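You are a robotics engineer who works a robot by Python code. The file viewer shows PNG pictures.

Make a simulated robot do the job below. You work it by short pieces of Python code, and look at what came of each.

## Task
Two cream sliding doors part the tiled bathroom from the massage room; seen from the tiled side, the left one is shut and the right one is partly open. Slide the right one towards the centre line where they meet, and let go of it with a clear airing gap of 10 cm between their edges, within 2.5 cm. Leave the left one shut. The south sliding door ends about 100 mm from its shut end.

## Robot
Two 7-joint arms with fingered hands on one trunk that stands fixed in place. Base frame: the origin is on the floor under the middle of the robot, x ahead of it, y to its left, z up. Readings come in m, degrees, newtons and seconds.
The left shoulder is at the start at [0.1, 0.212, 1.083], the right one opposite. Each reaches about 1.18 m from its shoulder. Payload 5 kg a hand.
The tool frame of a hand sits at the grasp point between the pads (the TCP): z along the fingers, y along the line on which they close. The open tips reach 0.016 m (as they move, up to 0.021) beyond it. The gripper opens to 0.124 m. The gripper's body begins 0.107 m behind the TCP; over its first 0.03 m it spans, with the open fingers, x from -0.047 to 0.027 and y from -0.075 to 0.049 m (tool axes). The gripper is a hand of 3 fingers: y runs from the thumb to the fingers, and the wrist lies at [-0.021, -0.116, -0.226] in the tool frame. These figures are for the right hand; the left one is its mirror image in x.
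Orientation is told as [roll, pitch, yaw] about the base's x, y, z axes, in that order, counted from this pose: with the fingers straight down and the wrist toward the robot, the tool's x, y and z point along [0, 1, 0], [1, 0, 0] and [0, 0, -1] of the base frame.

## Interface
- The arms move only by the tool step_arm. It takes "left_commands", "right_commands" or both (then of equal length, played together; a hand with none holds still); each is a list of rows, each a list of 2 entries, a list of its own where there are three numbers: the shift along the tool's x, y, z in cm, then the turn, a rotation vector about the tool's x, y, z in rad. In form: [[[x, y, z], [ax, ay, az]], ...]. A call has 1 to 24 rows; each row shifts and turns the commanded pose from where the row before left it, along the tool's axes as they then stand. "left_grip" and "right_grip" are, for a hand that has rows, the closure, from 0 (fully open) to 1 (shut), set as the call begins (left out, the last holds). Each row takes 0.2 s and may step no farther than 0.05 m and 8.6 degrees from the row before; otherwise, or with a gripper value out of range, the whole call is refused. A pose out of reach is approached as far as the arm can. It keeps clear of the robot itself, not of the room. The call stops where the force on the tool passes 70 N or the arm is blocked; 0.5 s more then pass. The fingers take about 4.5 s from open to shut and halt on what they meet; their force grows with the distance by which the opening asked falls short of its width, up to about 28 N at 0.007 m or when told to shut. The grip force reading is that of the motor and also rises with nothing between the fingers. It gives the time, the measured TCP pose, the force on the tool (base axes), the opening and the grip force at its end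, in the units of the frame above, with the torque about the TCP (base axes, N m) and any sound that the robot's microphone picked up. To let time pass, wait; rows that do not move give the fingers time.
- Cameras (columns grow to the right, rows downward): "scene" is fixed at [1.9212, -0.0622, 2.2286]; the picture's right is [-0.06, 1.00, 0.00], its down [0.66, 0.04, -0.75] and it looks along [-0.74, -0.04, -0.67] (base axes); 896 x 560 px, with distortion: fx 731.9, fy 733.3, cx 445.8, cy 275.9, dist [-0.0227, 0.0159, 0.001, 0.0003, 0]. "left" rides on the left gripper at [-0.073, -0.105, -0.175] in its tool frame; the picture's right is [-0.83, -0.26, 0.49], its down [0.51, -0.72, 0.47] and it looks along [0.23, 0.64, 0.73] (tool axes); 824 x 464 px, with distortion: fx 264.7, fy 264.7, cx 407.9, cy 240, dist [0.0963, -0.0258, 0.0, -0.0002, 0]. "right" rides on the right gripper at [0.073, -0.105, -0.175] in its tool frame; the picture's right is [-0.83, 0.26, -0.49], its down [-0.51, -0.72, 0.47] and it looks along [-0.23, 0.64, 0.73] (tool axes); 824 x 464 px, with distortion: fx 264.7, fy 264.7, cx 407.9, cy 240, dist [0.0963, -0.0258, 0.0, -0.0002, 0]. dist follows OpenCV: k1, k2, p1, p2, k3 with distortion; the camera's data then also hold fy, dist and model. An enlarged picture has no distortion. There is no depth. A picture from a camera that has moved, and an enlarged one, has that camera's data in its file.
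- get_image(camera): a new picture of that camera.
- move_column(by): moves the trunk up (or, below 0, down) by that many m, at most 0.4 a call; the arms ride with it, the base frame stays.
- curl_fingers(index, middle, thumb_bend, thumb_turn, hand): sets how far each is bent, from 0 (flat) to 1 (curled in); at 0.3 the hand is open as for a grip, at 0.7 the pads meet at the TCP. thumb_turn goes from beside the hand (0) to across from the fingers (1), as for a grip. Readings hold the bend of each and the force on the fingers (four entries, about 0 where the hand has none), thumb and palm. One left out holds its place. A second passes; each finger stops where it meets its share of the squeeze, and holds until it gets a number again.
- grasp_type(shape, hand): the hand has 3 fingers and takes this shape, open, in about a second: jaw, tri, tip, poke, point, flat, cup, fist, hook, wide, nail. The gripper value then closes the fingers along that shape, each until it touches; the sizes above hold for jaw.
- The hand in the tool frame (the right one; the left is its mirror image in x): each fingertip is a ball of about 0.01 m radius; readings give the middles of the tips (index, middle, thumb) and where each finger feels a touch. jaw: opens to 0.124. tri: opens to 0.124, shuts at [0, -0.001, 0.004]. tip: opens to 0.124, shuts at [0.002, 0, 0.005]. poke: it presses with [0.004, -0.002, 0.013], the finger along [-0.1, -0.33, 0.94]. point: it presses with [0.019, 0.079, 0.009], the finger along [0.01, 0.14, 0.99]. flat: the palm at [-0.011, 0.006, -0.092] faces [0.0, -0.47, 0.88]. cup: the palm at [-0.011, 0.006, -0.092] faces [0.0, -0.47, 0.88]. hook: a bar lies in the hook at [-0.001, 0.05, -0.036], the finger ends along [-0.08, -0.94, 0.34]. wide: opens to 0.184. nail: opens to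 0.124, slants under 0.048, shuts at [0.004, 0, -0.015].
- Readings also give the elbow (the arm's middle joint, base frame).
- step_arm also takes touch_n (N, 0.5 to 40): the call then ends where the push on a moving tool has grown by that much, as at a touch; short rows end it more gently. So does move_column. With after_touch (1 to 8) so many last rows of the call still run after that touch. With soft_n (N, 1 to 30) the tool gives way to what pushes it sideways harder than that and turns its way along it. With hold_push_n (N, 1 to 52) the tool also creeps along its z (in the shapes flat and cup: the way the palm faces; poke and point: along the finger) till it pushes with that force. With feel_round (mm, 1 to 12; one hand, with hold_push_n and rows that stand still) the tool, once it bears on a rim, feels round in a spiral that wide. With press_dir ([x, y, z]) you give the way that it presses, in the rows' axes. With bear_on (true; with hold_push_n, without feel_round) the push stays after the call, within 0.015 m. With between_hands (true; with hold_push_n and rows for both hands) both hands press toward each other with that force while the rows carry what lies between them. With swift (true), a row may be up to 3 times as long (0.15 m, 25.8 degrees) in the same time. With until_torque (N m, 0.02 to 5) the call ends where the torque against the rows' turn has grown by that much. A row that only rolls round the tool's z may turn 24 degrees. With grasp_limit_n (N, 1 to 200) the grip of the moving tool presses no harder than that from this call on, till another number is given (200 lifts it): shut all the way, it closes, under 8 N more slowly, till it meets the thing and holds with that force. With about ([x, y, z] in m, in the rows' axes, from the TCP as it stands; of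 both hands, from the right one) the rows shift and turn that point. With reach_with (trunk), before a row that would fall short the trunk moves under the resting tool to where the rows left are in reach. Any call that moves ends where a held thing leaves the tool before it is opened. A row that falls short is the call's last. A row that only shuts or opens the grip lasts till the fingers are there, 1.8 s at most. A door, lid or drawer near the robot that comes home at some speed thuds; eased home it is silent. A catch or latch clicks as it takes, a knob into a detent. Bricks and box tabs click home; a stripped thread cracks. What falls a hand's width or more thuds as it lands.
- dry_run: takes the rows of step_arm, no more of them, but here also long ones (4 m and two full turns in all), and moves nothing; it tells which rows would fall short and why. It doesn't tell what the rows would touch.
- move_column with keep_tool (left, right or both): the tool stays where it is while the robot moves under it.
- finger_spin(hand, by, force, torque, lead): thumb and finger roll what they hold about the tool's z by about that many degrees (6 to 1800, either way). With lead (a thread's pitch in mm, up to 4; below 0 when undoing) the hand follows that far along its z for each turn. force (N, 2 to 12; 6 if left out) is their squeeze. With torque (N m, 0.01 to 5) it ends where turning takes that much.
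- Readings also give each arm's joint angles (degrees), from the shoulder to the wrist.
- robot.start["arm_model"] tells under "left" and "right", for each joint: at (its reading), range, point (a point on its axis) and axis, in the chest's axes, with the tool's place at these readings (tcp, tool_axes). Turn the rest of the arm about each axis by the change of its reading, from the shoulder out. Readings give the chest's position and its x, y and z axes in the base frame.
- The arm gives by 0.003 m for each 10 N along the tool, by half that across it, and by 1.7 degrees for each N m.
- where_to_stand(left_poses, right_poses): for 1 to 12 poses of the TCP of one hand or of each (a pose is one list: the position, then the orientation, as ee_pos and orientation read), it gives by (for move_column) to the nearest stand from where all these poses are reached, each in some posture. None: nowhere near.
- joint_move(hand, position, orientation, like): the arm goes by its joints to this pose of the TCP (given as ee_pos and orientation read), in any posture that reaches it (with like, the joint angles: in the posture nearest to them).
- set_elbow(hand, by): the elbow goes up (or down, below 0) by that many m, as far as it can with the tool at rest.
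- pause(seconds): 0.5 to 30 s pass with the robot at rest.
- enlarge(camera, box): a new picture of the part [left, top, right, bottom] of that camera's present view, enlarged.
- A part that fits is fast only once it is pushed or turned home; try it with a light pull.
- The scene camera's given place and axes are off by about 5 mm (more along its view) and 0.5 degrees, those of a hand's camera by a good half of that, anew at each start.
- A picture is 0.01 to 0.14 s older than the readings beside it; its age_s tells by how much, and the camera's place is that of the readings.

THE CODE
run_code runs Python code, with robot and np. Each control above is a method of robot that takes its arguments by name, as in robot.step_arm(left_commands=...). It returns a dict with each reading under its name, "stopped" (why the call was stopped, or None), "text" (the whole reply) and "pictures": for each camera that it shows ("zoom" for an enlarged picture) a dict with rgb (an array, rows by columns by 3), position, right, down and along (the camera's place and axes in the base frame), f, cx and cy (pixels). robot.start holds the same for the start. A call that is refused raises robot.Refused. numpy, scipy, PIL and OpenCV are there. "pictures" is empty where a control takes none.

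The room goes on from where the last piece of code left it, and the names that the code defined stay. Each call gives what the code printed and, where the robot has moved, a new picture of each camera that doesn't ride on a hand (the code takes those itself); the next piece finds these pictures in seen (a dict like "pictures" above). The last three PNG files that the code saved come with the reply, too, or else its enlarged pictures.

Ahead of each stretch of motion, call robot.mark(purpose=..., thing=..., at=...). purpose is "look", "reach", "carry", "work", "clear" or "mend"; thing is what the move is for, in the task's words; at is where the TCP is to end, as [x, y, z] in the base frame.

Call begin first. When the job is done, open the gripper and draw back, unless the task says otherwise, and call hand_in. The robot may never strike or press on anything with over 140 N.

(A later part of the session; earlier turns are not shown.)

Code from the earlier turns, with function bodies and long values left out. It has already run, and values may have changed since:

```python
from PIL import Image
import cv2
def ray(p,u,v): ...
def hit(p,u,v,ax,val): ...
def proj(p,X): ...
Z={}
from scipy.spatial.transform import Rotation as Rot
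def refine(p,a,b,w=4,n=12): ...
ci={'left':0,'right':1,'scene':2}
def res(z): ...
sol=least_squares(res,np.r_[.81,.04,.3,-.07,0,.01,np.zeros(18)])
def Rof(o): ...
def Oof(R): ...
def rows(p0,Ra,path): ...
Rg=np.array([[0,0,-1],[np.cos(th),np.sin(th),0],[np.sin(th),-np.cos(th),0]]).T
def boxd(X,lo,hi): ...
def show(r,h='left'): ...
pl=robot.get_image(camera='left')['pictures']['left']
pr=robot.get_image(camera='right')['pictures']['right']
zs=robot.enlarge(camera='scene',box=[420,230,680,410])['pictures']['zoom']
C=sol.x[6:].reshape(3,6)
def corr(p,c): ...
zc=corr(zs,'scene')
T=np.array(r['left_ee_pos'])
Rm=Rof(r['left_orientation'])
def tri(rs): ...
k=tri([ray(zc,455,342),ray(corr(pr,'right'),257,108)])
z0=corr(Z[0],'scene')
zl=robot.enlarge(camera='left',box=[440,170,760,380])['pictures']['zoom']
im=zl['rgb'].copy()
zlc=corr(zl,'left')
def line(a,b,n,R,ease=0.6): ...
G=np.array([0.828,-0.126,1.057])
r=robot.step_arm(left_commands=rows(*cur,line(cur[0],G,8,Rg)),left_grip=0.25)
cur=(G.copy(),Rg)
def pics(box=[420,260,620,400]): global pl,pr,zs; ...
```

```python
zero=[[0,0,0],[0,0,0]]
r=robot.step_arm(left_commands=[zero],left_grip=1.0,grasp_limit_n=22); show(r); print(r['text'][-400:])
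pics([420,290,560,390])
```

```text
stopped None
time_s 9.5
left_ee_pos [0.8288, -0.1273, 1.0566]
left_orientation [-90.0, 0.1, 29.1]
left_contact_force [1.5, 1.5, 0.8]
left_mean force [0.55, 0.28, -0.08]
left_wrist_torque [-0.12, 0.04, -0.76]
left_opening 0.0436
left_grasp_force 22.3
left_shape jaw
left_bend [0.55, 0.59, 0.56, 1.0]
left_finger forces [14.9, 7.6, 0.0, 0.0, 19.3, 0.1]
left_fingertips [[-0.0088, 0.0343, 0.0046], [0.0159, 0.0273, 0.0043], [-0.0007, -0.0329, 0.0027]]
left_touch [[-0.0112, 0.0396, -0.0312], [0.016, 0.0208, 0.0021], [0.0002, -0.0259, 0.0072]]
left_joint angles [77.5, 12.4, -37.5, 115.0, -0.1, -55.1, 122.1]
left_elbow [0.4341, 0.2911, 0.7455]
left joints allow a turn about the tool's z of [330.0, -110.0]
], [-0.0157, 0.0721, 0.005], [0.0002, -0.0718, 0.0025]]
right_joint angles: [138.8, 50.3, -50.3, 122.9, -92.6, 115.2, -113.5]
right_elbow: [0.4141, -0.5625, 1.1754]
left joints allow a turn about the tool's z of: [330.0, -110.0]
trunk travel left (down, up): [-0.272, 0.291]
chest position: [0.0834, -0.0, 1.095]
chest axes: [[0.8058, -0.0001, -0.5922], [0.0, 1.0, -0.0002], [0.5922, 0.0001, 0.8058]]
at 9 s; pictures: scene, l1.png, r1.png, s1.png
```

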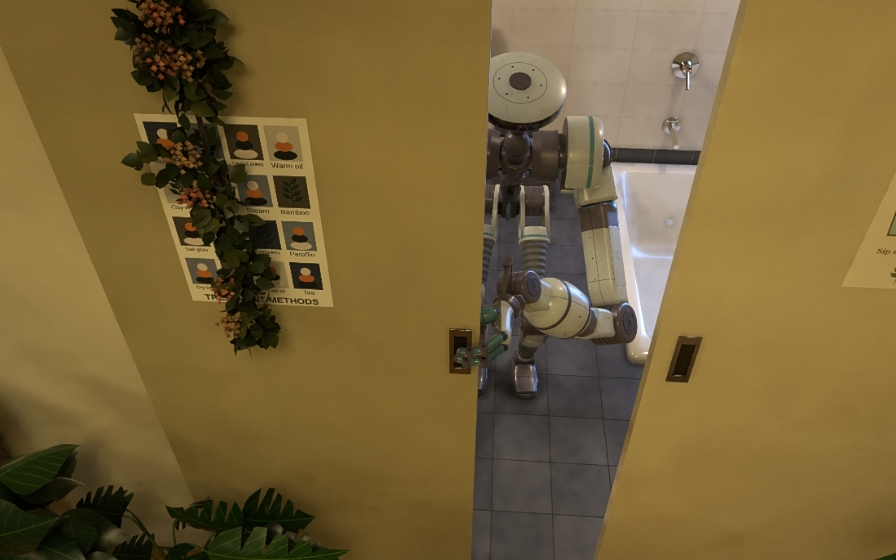

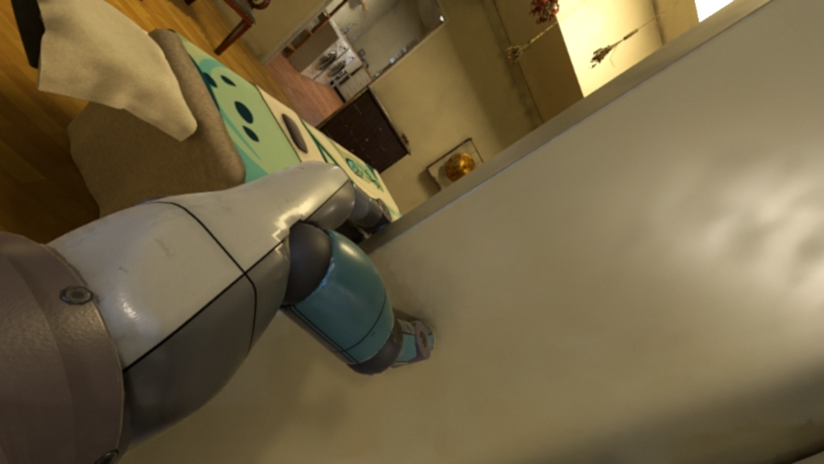

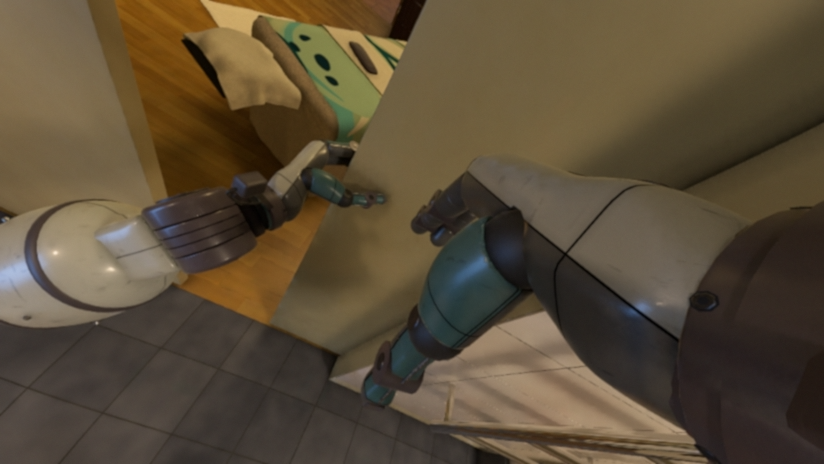

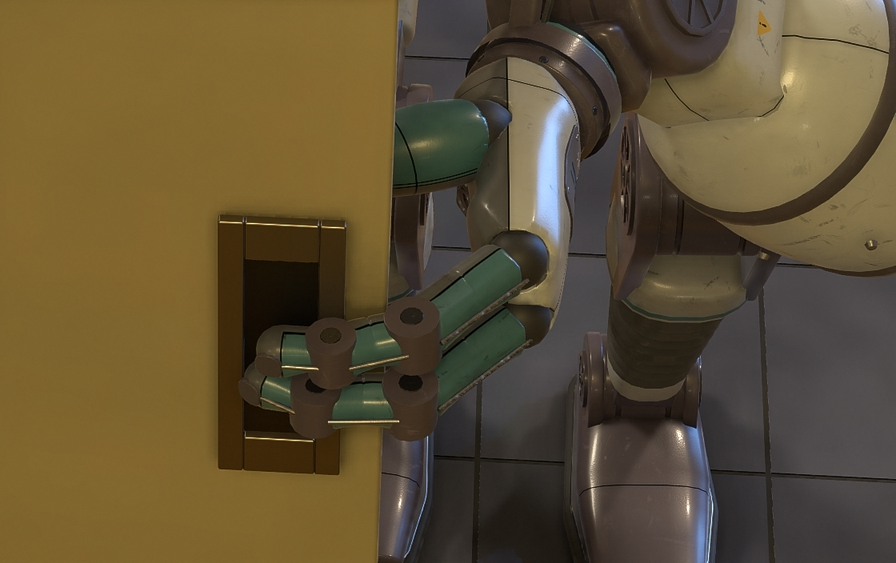

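```python
E=G+np.array([-0.0005,0.270,0])
robot.mark(purpose='work',thing='right sliding door',at=E.tolist())
r=robot.step_arm(left_commands=rows(*cur,line(cur[0],E,24,Rg,ease=0.8))); show(r)
cur=(E.copy(),Rg)
pics([570,290,730,400])
```

```text
stopped None
time_s 14.8
left_ee_pos [0.8268, 0.1387, 1.0565]
left_orientation [-90.1, 0.0, 28.4]
left_contact_force [6.1, -7.9, 0.6]
left_wrist_torque [0.0, -0.13, -0.84]
left_opening 0.0413
left_grasp_force 22.4
left_shape jaw
left_bend [0.56, 0.58, 0.57, 1.0]
left_finger forces [12.1, 13.2, 0.0, 0.0, 18.5, 0.0]
left_fingertips [[-0.0084, 0.0335, 0.0043], [0.0154, 0.0275, 0.0067], [0.0002, -0.0318, 0.0034]]
left_touch [[-0.0097, 0.0369, -0.0241], [0.0158, 0.0244, -0.0007], [-0.0008, -0.0253, 0.0067]]
left_joint angles [70.8, 43.6, -23.9, 119.8, 28.3, -38.3, 118.8]
left_elbow [0.3259, 0.534, 0.8095]
left joints allow a turn about the tool's z of [360.0, -110.0]
at 15 s; pictures: scene, l1.png, r1.png, s1.png
```

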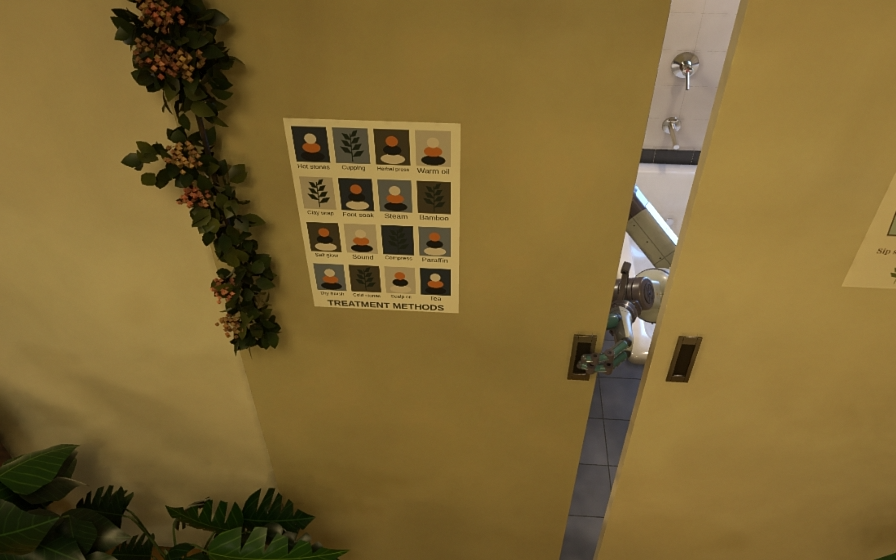

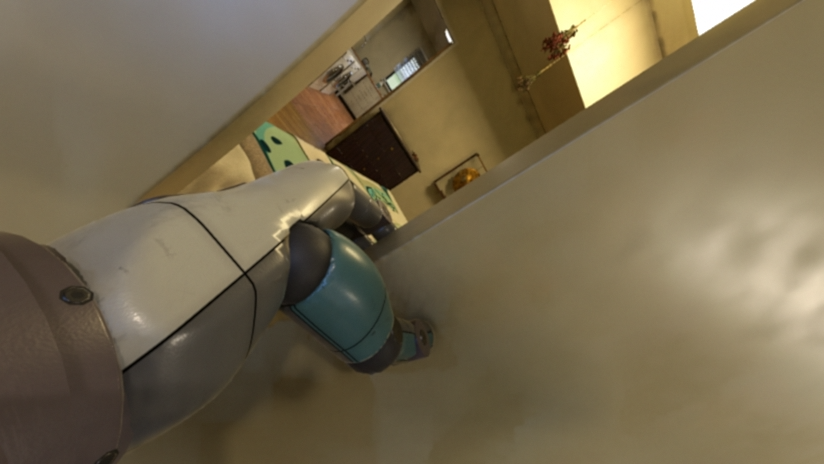

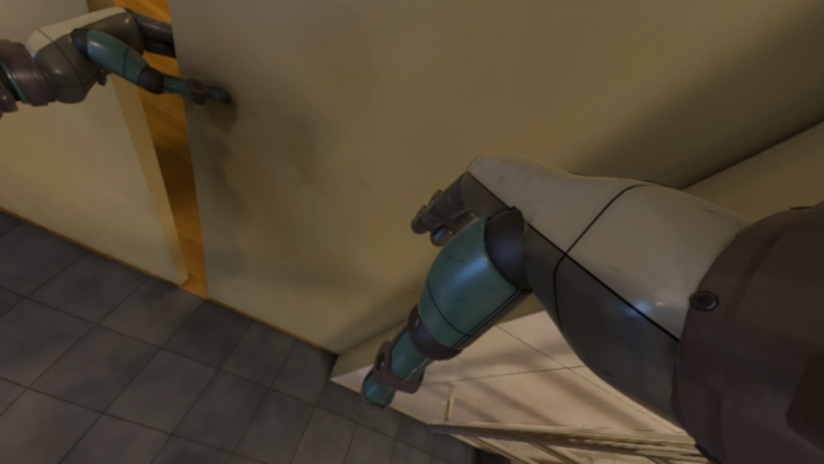

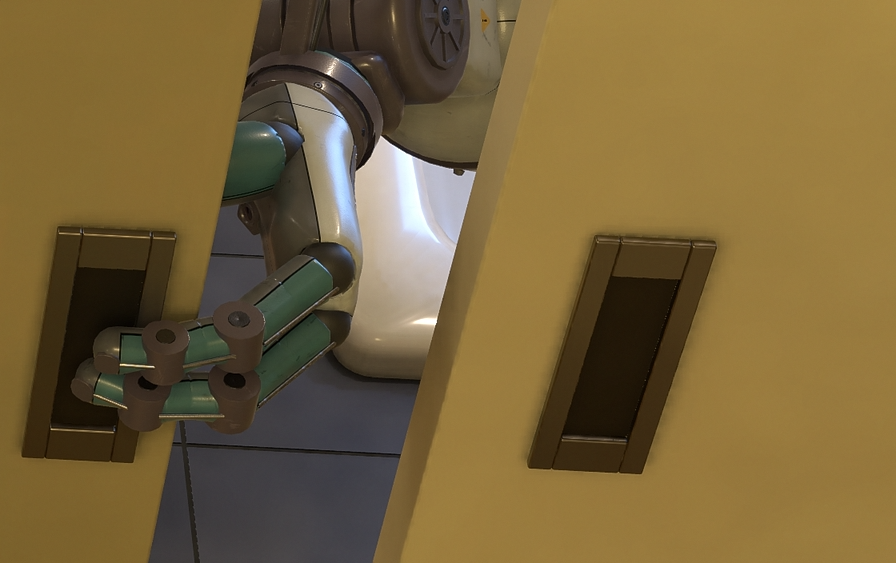

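```python
zc=corr(zs,'scene')
for nm,a,b,x in [('RF',(261,0),(203,300),.849),('RF',(176,430),(148,562),.849),('LN',(524,0),(373,562),.812),('LF',(556,0),(401,562),.849)]:
    pts,co=refine(zs,a,b); print(nm,co,[hit(zc,*q,0,x) for q in pts])
for q in [(176,235),(133,462),(595,239),(528,467)]: print(q,hit(zc,*q,0,.853))
zr=robot.enlarge(camera='right',box=[130,220,380,400])['pictures']['zoom'];Image.fromarray(zr['rgb']).save('zr.png')
rc=corr(pr,'right')
for q in [(169,0),(196,200),(208,297)]: print('RN',hit(rc,*q,0,.8116))
```

```text
RF [-0.5623  3.1121] [array([0.849 , 0.1868, 1.2445]), array([0.849 , 0.1867, 1.0929])]
RF [ 1.6513 -1.1361] [array([0.849 , 0.1868, 0.9978]), array([0.849 , 0.1867, 0.9175])]
LN [ 2.8265 -1.7791] [array([0.812 , 0.2958, 1.2099]), array([0.812 , 0.2959, 0.8958])]
LF [ 4.5466 -2.8607] [array([0.849 , 0.295 , 1.2448]), array([0.849 , 0.2955, 0.9413])]
(176, 235) [0.853  0.1708 1.1255]
(133, 462) [0.853  0.1711 0.9844]
(595, 239) [0.853  0.3362 1.1343]
(528, 467) [0.853  0.3369 0.9938]
RN [0.8116 0.186  1.1341]
RN [0.8116 0.1905 0.7195]
RN [0.8116 0.1903 0.0112]
at 15 s; pictures: zr.png
```

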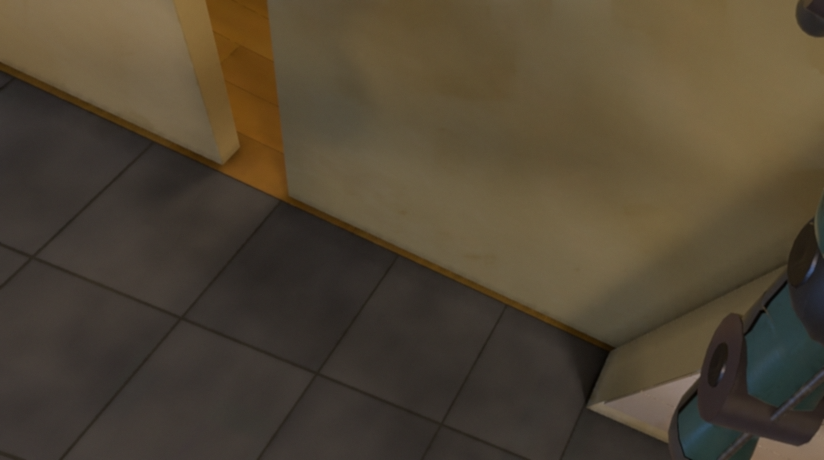

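```python
robot.mark(purpose='clear',thing='right sliding door',at=[0.66,0.146,1.057])
r=robot.curl_fingers(index=0.0,middle=0.0,thumb_bend=0.3,hand='left'); show(r)
T=np.array(r['left_ee_pos']);Rm=Rof(r['left_orientation'])
for t in r['left_fingertips']: print(T+Rm@np.array(t))
pics([570,290,730,400])
```

```text
stopped None
time_s 16.0
left_ee_pos [0.8258, 0.1446, 1.0575]
left_orientation [-89.9, 0.0, 30.0]
left_contact_force [0.2, -0.6, 0.3]
left_mean force [0.92, -1.62, 0.21]
left_wrist_torque [-0.01, -0.01, -0.02]
left_opening 0.131
left_grasp_force 0.1
left_shape fingers
left_bend [0.3, 0.3, 0.34, 1.0]
left_finger forces [0.0, 0.1, 0.0, 0.0, 0.1, 0.0]
left_fingertips [[-0.0123, 0.0758, 0.0005], [0.0153, 0.0702, 0.0059], [0.0081, -0.0688, 0.0022]]
left_joint angles [70.1, 43.0, -23.1, 120.5, 26.4, -40.1, 119.7]
left_elbow [0.3285, 0.5284, 0.8025]
[0.8917 0.182  1.0698]
[0.8895 0.1746 1.0422]
[0.7673 0.1083 1.0494]
at 16 s; pictures: scene, l1.png, r1.png, s1.png
```

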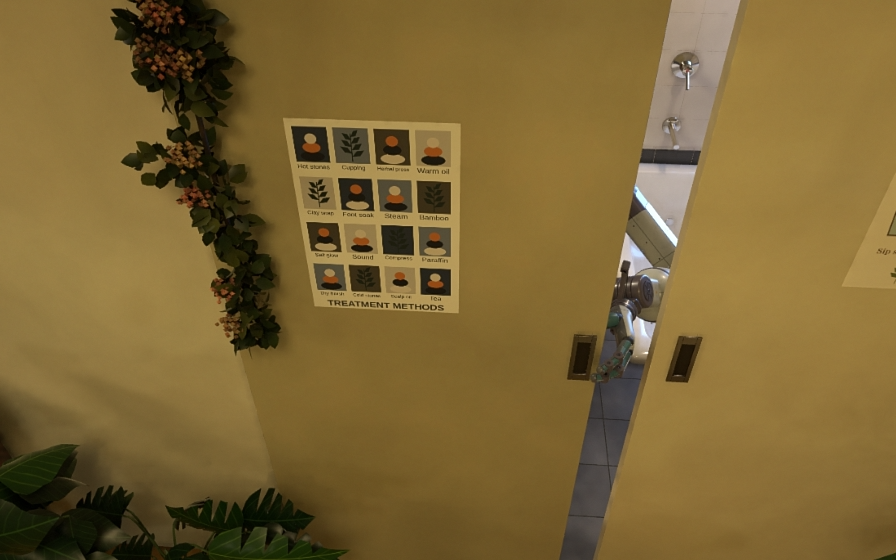

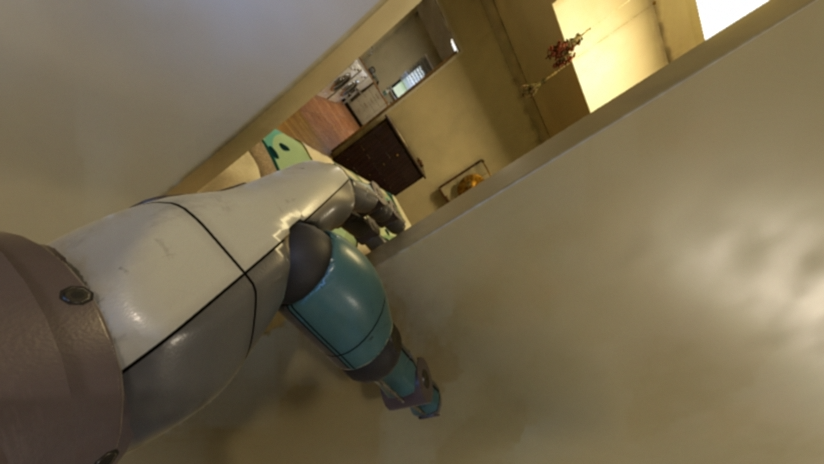

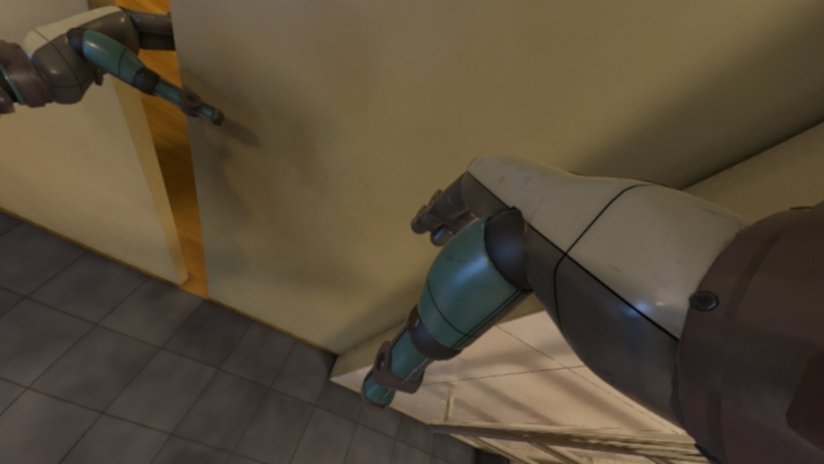

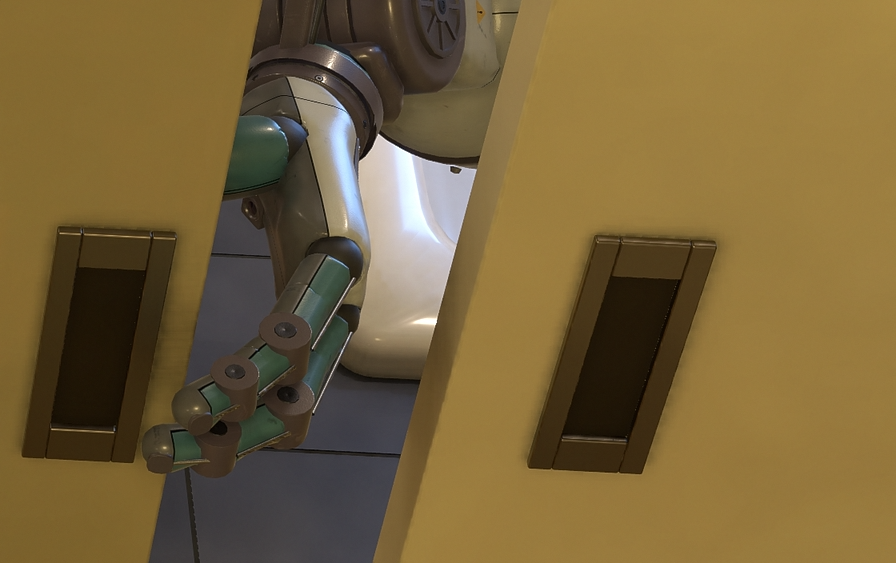

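```python
r=robot.enlarge(camera='scene',box=[570,290,730,400]); show(r); print(r['text'][:300])
```

```text
stopped None
5.12 times; it has an f, cx and cy of its own
at 16 s; pictures: 042_zoom.png
```

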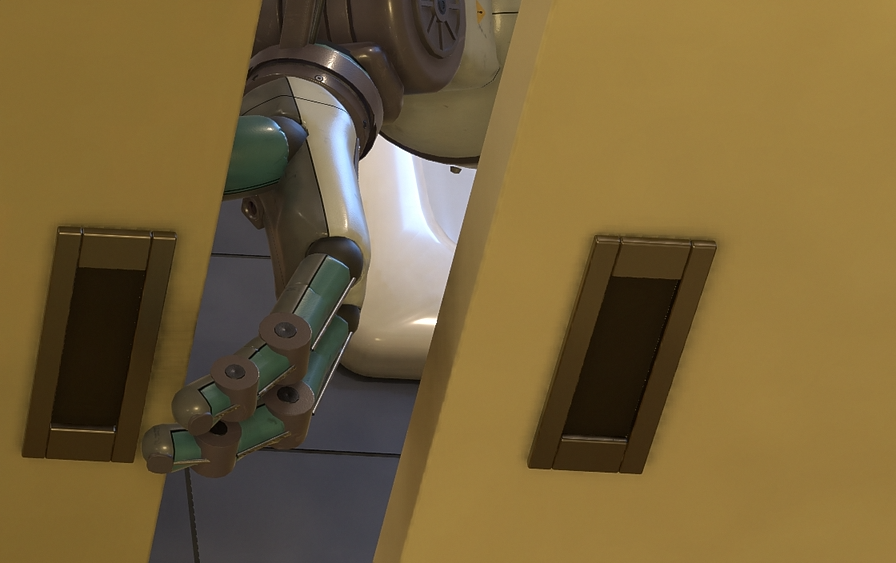

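```python
r=robot.curl_fingers(index=0.0,middle=0.0,hand='left'); show(r)
T=np.array(r['left_ee_pos']);Rm=Rof(r['left_orientation'])
for t in r['left_fingertips']: print(T+Rm@np.array(t))
zs=robot.enlarge(camera='scene',box=[570,300,730,410])['pictures']['zoom']
```

```text
stopped None
time_s 17.3
left_ee_pos [0.8258, 0.1447, 1.0576]
left_orientation [-89.9, 0.0, 30.0]
left_contact_force [0.8, -0.2, 0.2]
left_mean force [0.17, 0.01, 0.05]
left_wrist_torque [0.03, 0.0, -0.01]
left_opening 0.154
left_grasp_force 0.1
left_shape fingers
left_bend [0.15, 0.06, 0.33, 1.0]
left_finger forces [0.1, 0.0, 0.0, 0.0, 0.1, 0.0]
left_fingertips [[-0.0143, 0.0972, -0.0089], [0.0154, 0.1212, -0.0159], [0.008, -0.0711, 0.0017]]
left_joint angles [70.1, 43.0, -23.1, 120.5, 26.4, -40.1, 119.7]
left_elbow [0.3285, 0.5284, 0.8025]
[0.9055 0.201  1.0719]
[0.9228 0.2191 1.0422]
[0.7651 0.1077 1.0496]
at 17 s; pictures: scene, 044_zoom.png
```

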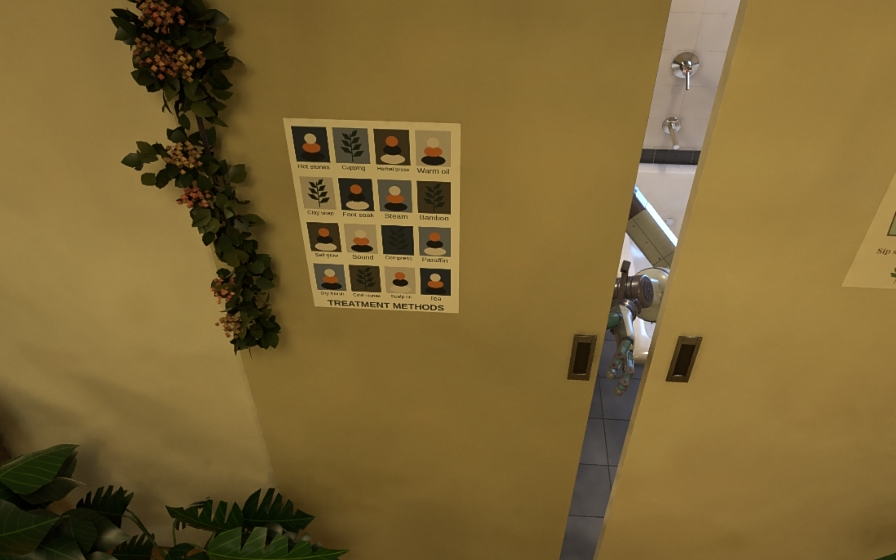

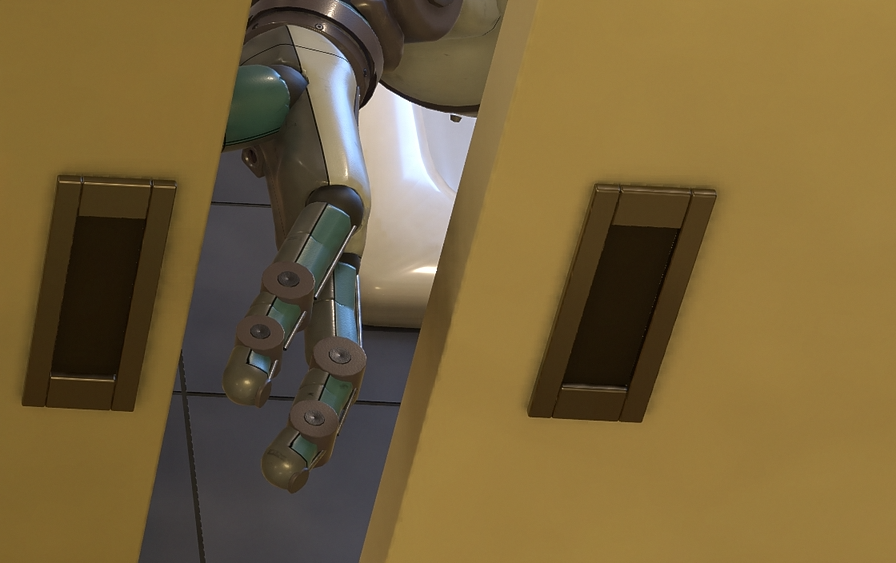

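```python
zc=corr(zs,'scene'); print('middle joint outer side',hit(zc,366,360,2,1.05))
def Ry(d):
    t=np.radians(d); return np.array([[0,0,-1],[np.cos(t),np.sin(t),0],[np.sin(t),-np.cos(t),0]]).T
dx=[.004,.011,.02,.031,.044,.06,.078,.098,.118,.138,.157,.174,.188,.198,.204]
dy=[.002,.006,.010,.013]+[.013]*11
ya=[30]*9+[29,26,21,16,12,10]
path=[(E+np.array([-a,b,0]),Ry(c)) for a,b,c in zip(dx,dy,ya)]
rw=rows(*cur,path); d=robot.dry_run(left_commands=rw)['text']; print(d)
if 'would fall short' not in d:
    robot.mark(purpose='clear',thing='right sliding door',at=path[-1][0].tolist())
    r=robot.step_arm(left_commands=rw); show(r); cur=path[-1]
    T=np.array(r['left_ee_pos']);Rm=Rof(r['left_orientation'])
    for t in r['left_fingertips']: print(T+Rm@np.array(t))
    pics([570,290,730,400]); zc=corr(zs,'scene')
    for nm,a,b,x in [('RF',(261,0),(148,562),.849),('LN',(522,0),(373,562),.812),('LF',(553,0),(401,562),.849)]:
        pts,co=refine(zs,a,b); print(nm,co,[hit(zc,*q,0,x) for q in pts])
```

```text
middle joint outer side [0.8759 0.2566 1.05  ]
every row is in reach
left fingertips at the last pose, as now bent (base frame): [[0.715, 0.181, 1.071], [0.739, 0.193, 1.042], [0.553, 0.142, 1.049]]
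stopped None
time_s 20.8
left_ee_pos [0.6225, 0.1559, 1.0585]
left_orientation [-89.9, 0.1, 10.3]
left_contact_force [-0.1, -0.1, 0.0]
left_wrist_torque [-0.04, 0.0, -0.01]
left_opening 0.1734
left_grasp_force 0.0
left_shape fingers
left_bend [0.02, 0.0, 0.31, 1.0]
left_finger forces [0.1, 0.0, 0.0, 0.0, 0.1, 0.1]
left_fingertips [[-0.0169, 0.1138, -0.0241], [0.015, 0.1312, -0.0232], [0.008, -0.0711, 0.0017]]
left_joint angles [48.3, 73.0, -12.2, 137.9, 47.8, -14.6, 120.5]
left_elbow [0.1647, 0.6678, 0.9456]
left joints allow a turn about the tool's z of [360.0, -150.0]
[0.7302 0.1999 1.0752]
[0.7474 0.2022 1.0433]
[0.5528 0.1415 1.0506]
RF [-0.5977  0.9046] [array([0.849 , 0.1868, 1.2376]), array([0.849 , 0.1868, 0.9323])]
LN [0.6632 0.3823] [array([0.812 , 0.2959, 1.2096]), array([0.812 , 0.2959, 0.8958])]
LF [1.7055 0.128 ] [array([0.849 , 0.295 , 1.2444]), array([0.849 , 0.2955, 0.9413])]
at 21 s; pictures: scene, l1.png, r1.png, s1.png
```

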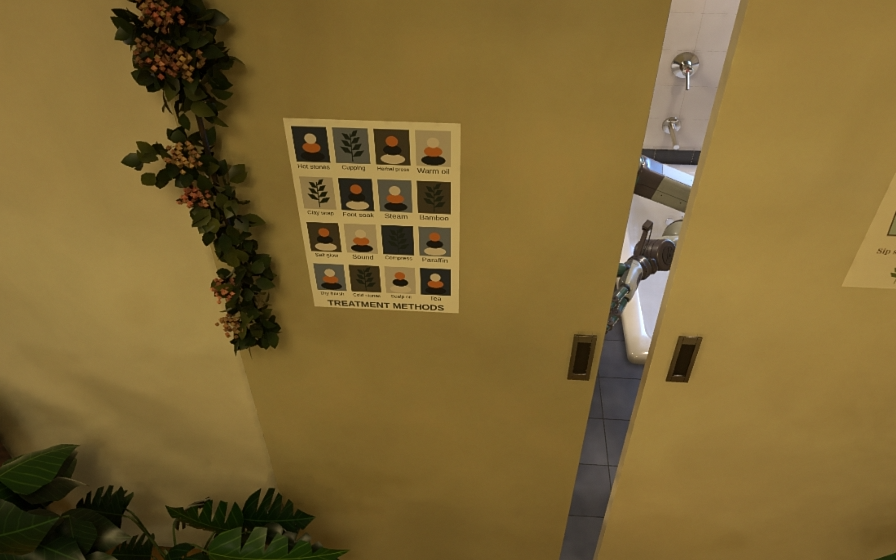

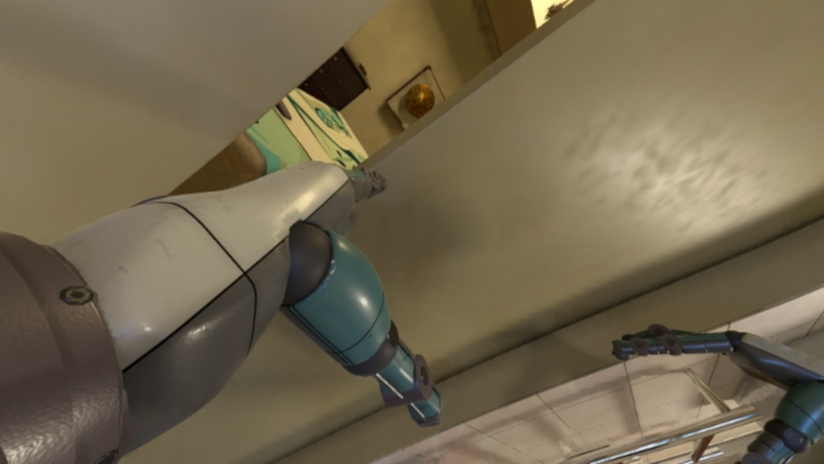

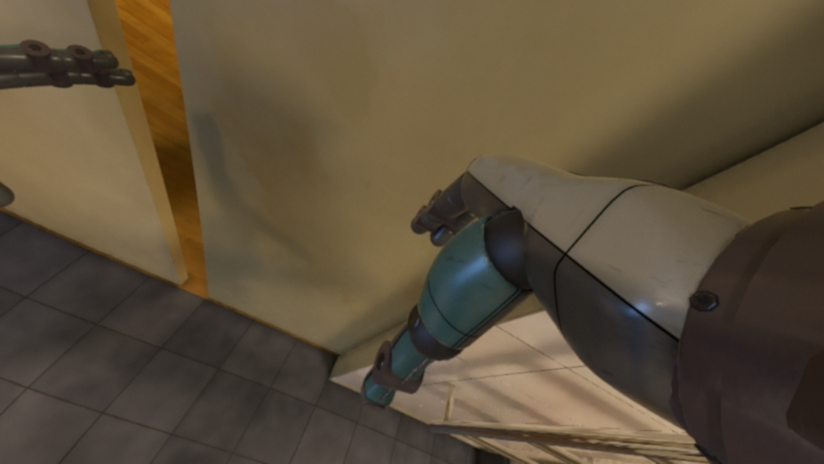

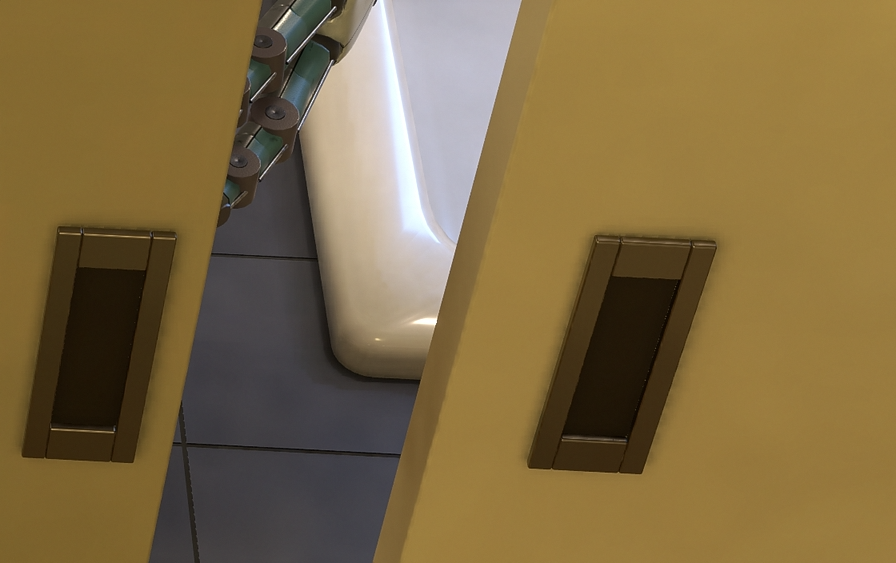

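Request:
hand_in()

```text
Handed in.
```

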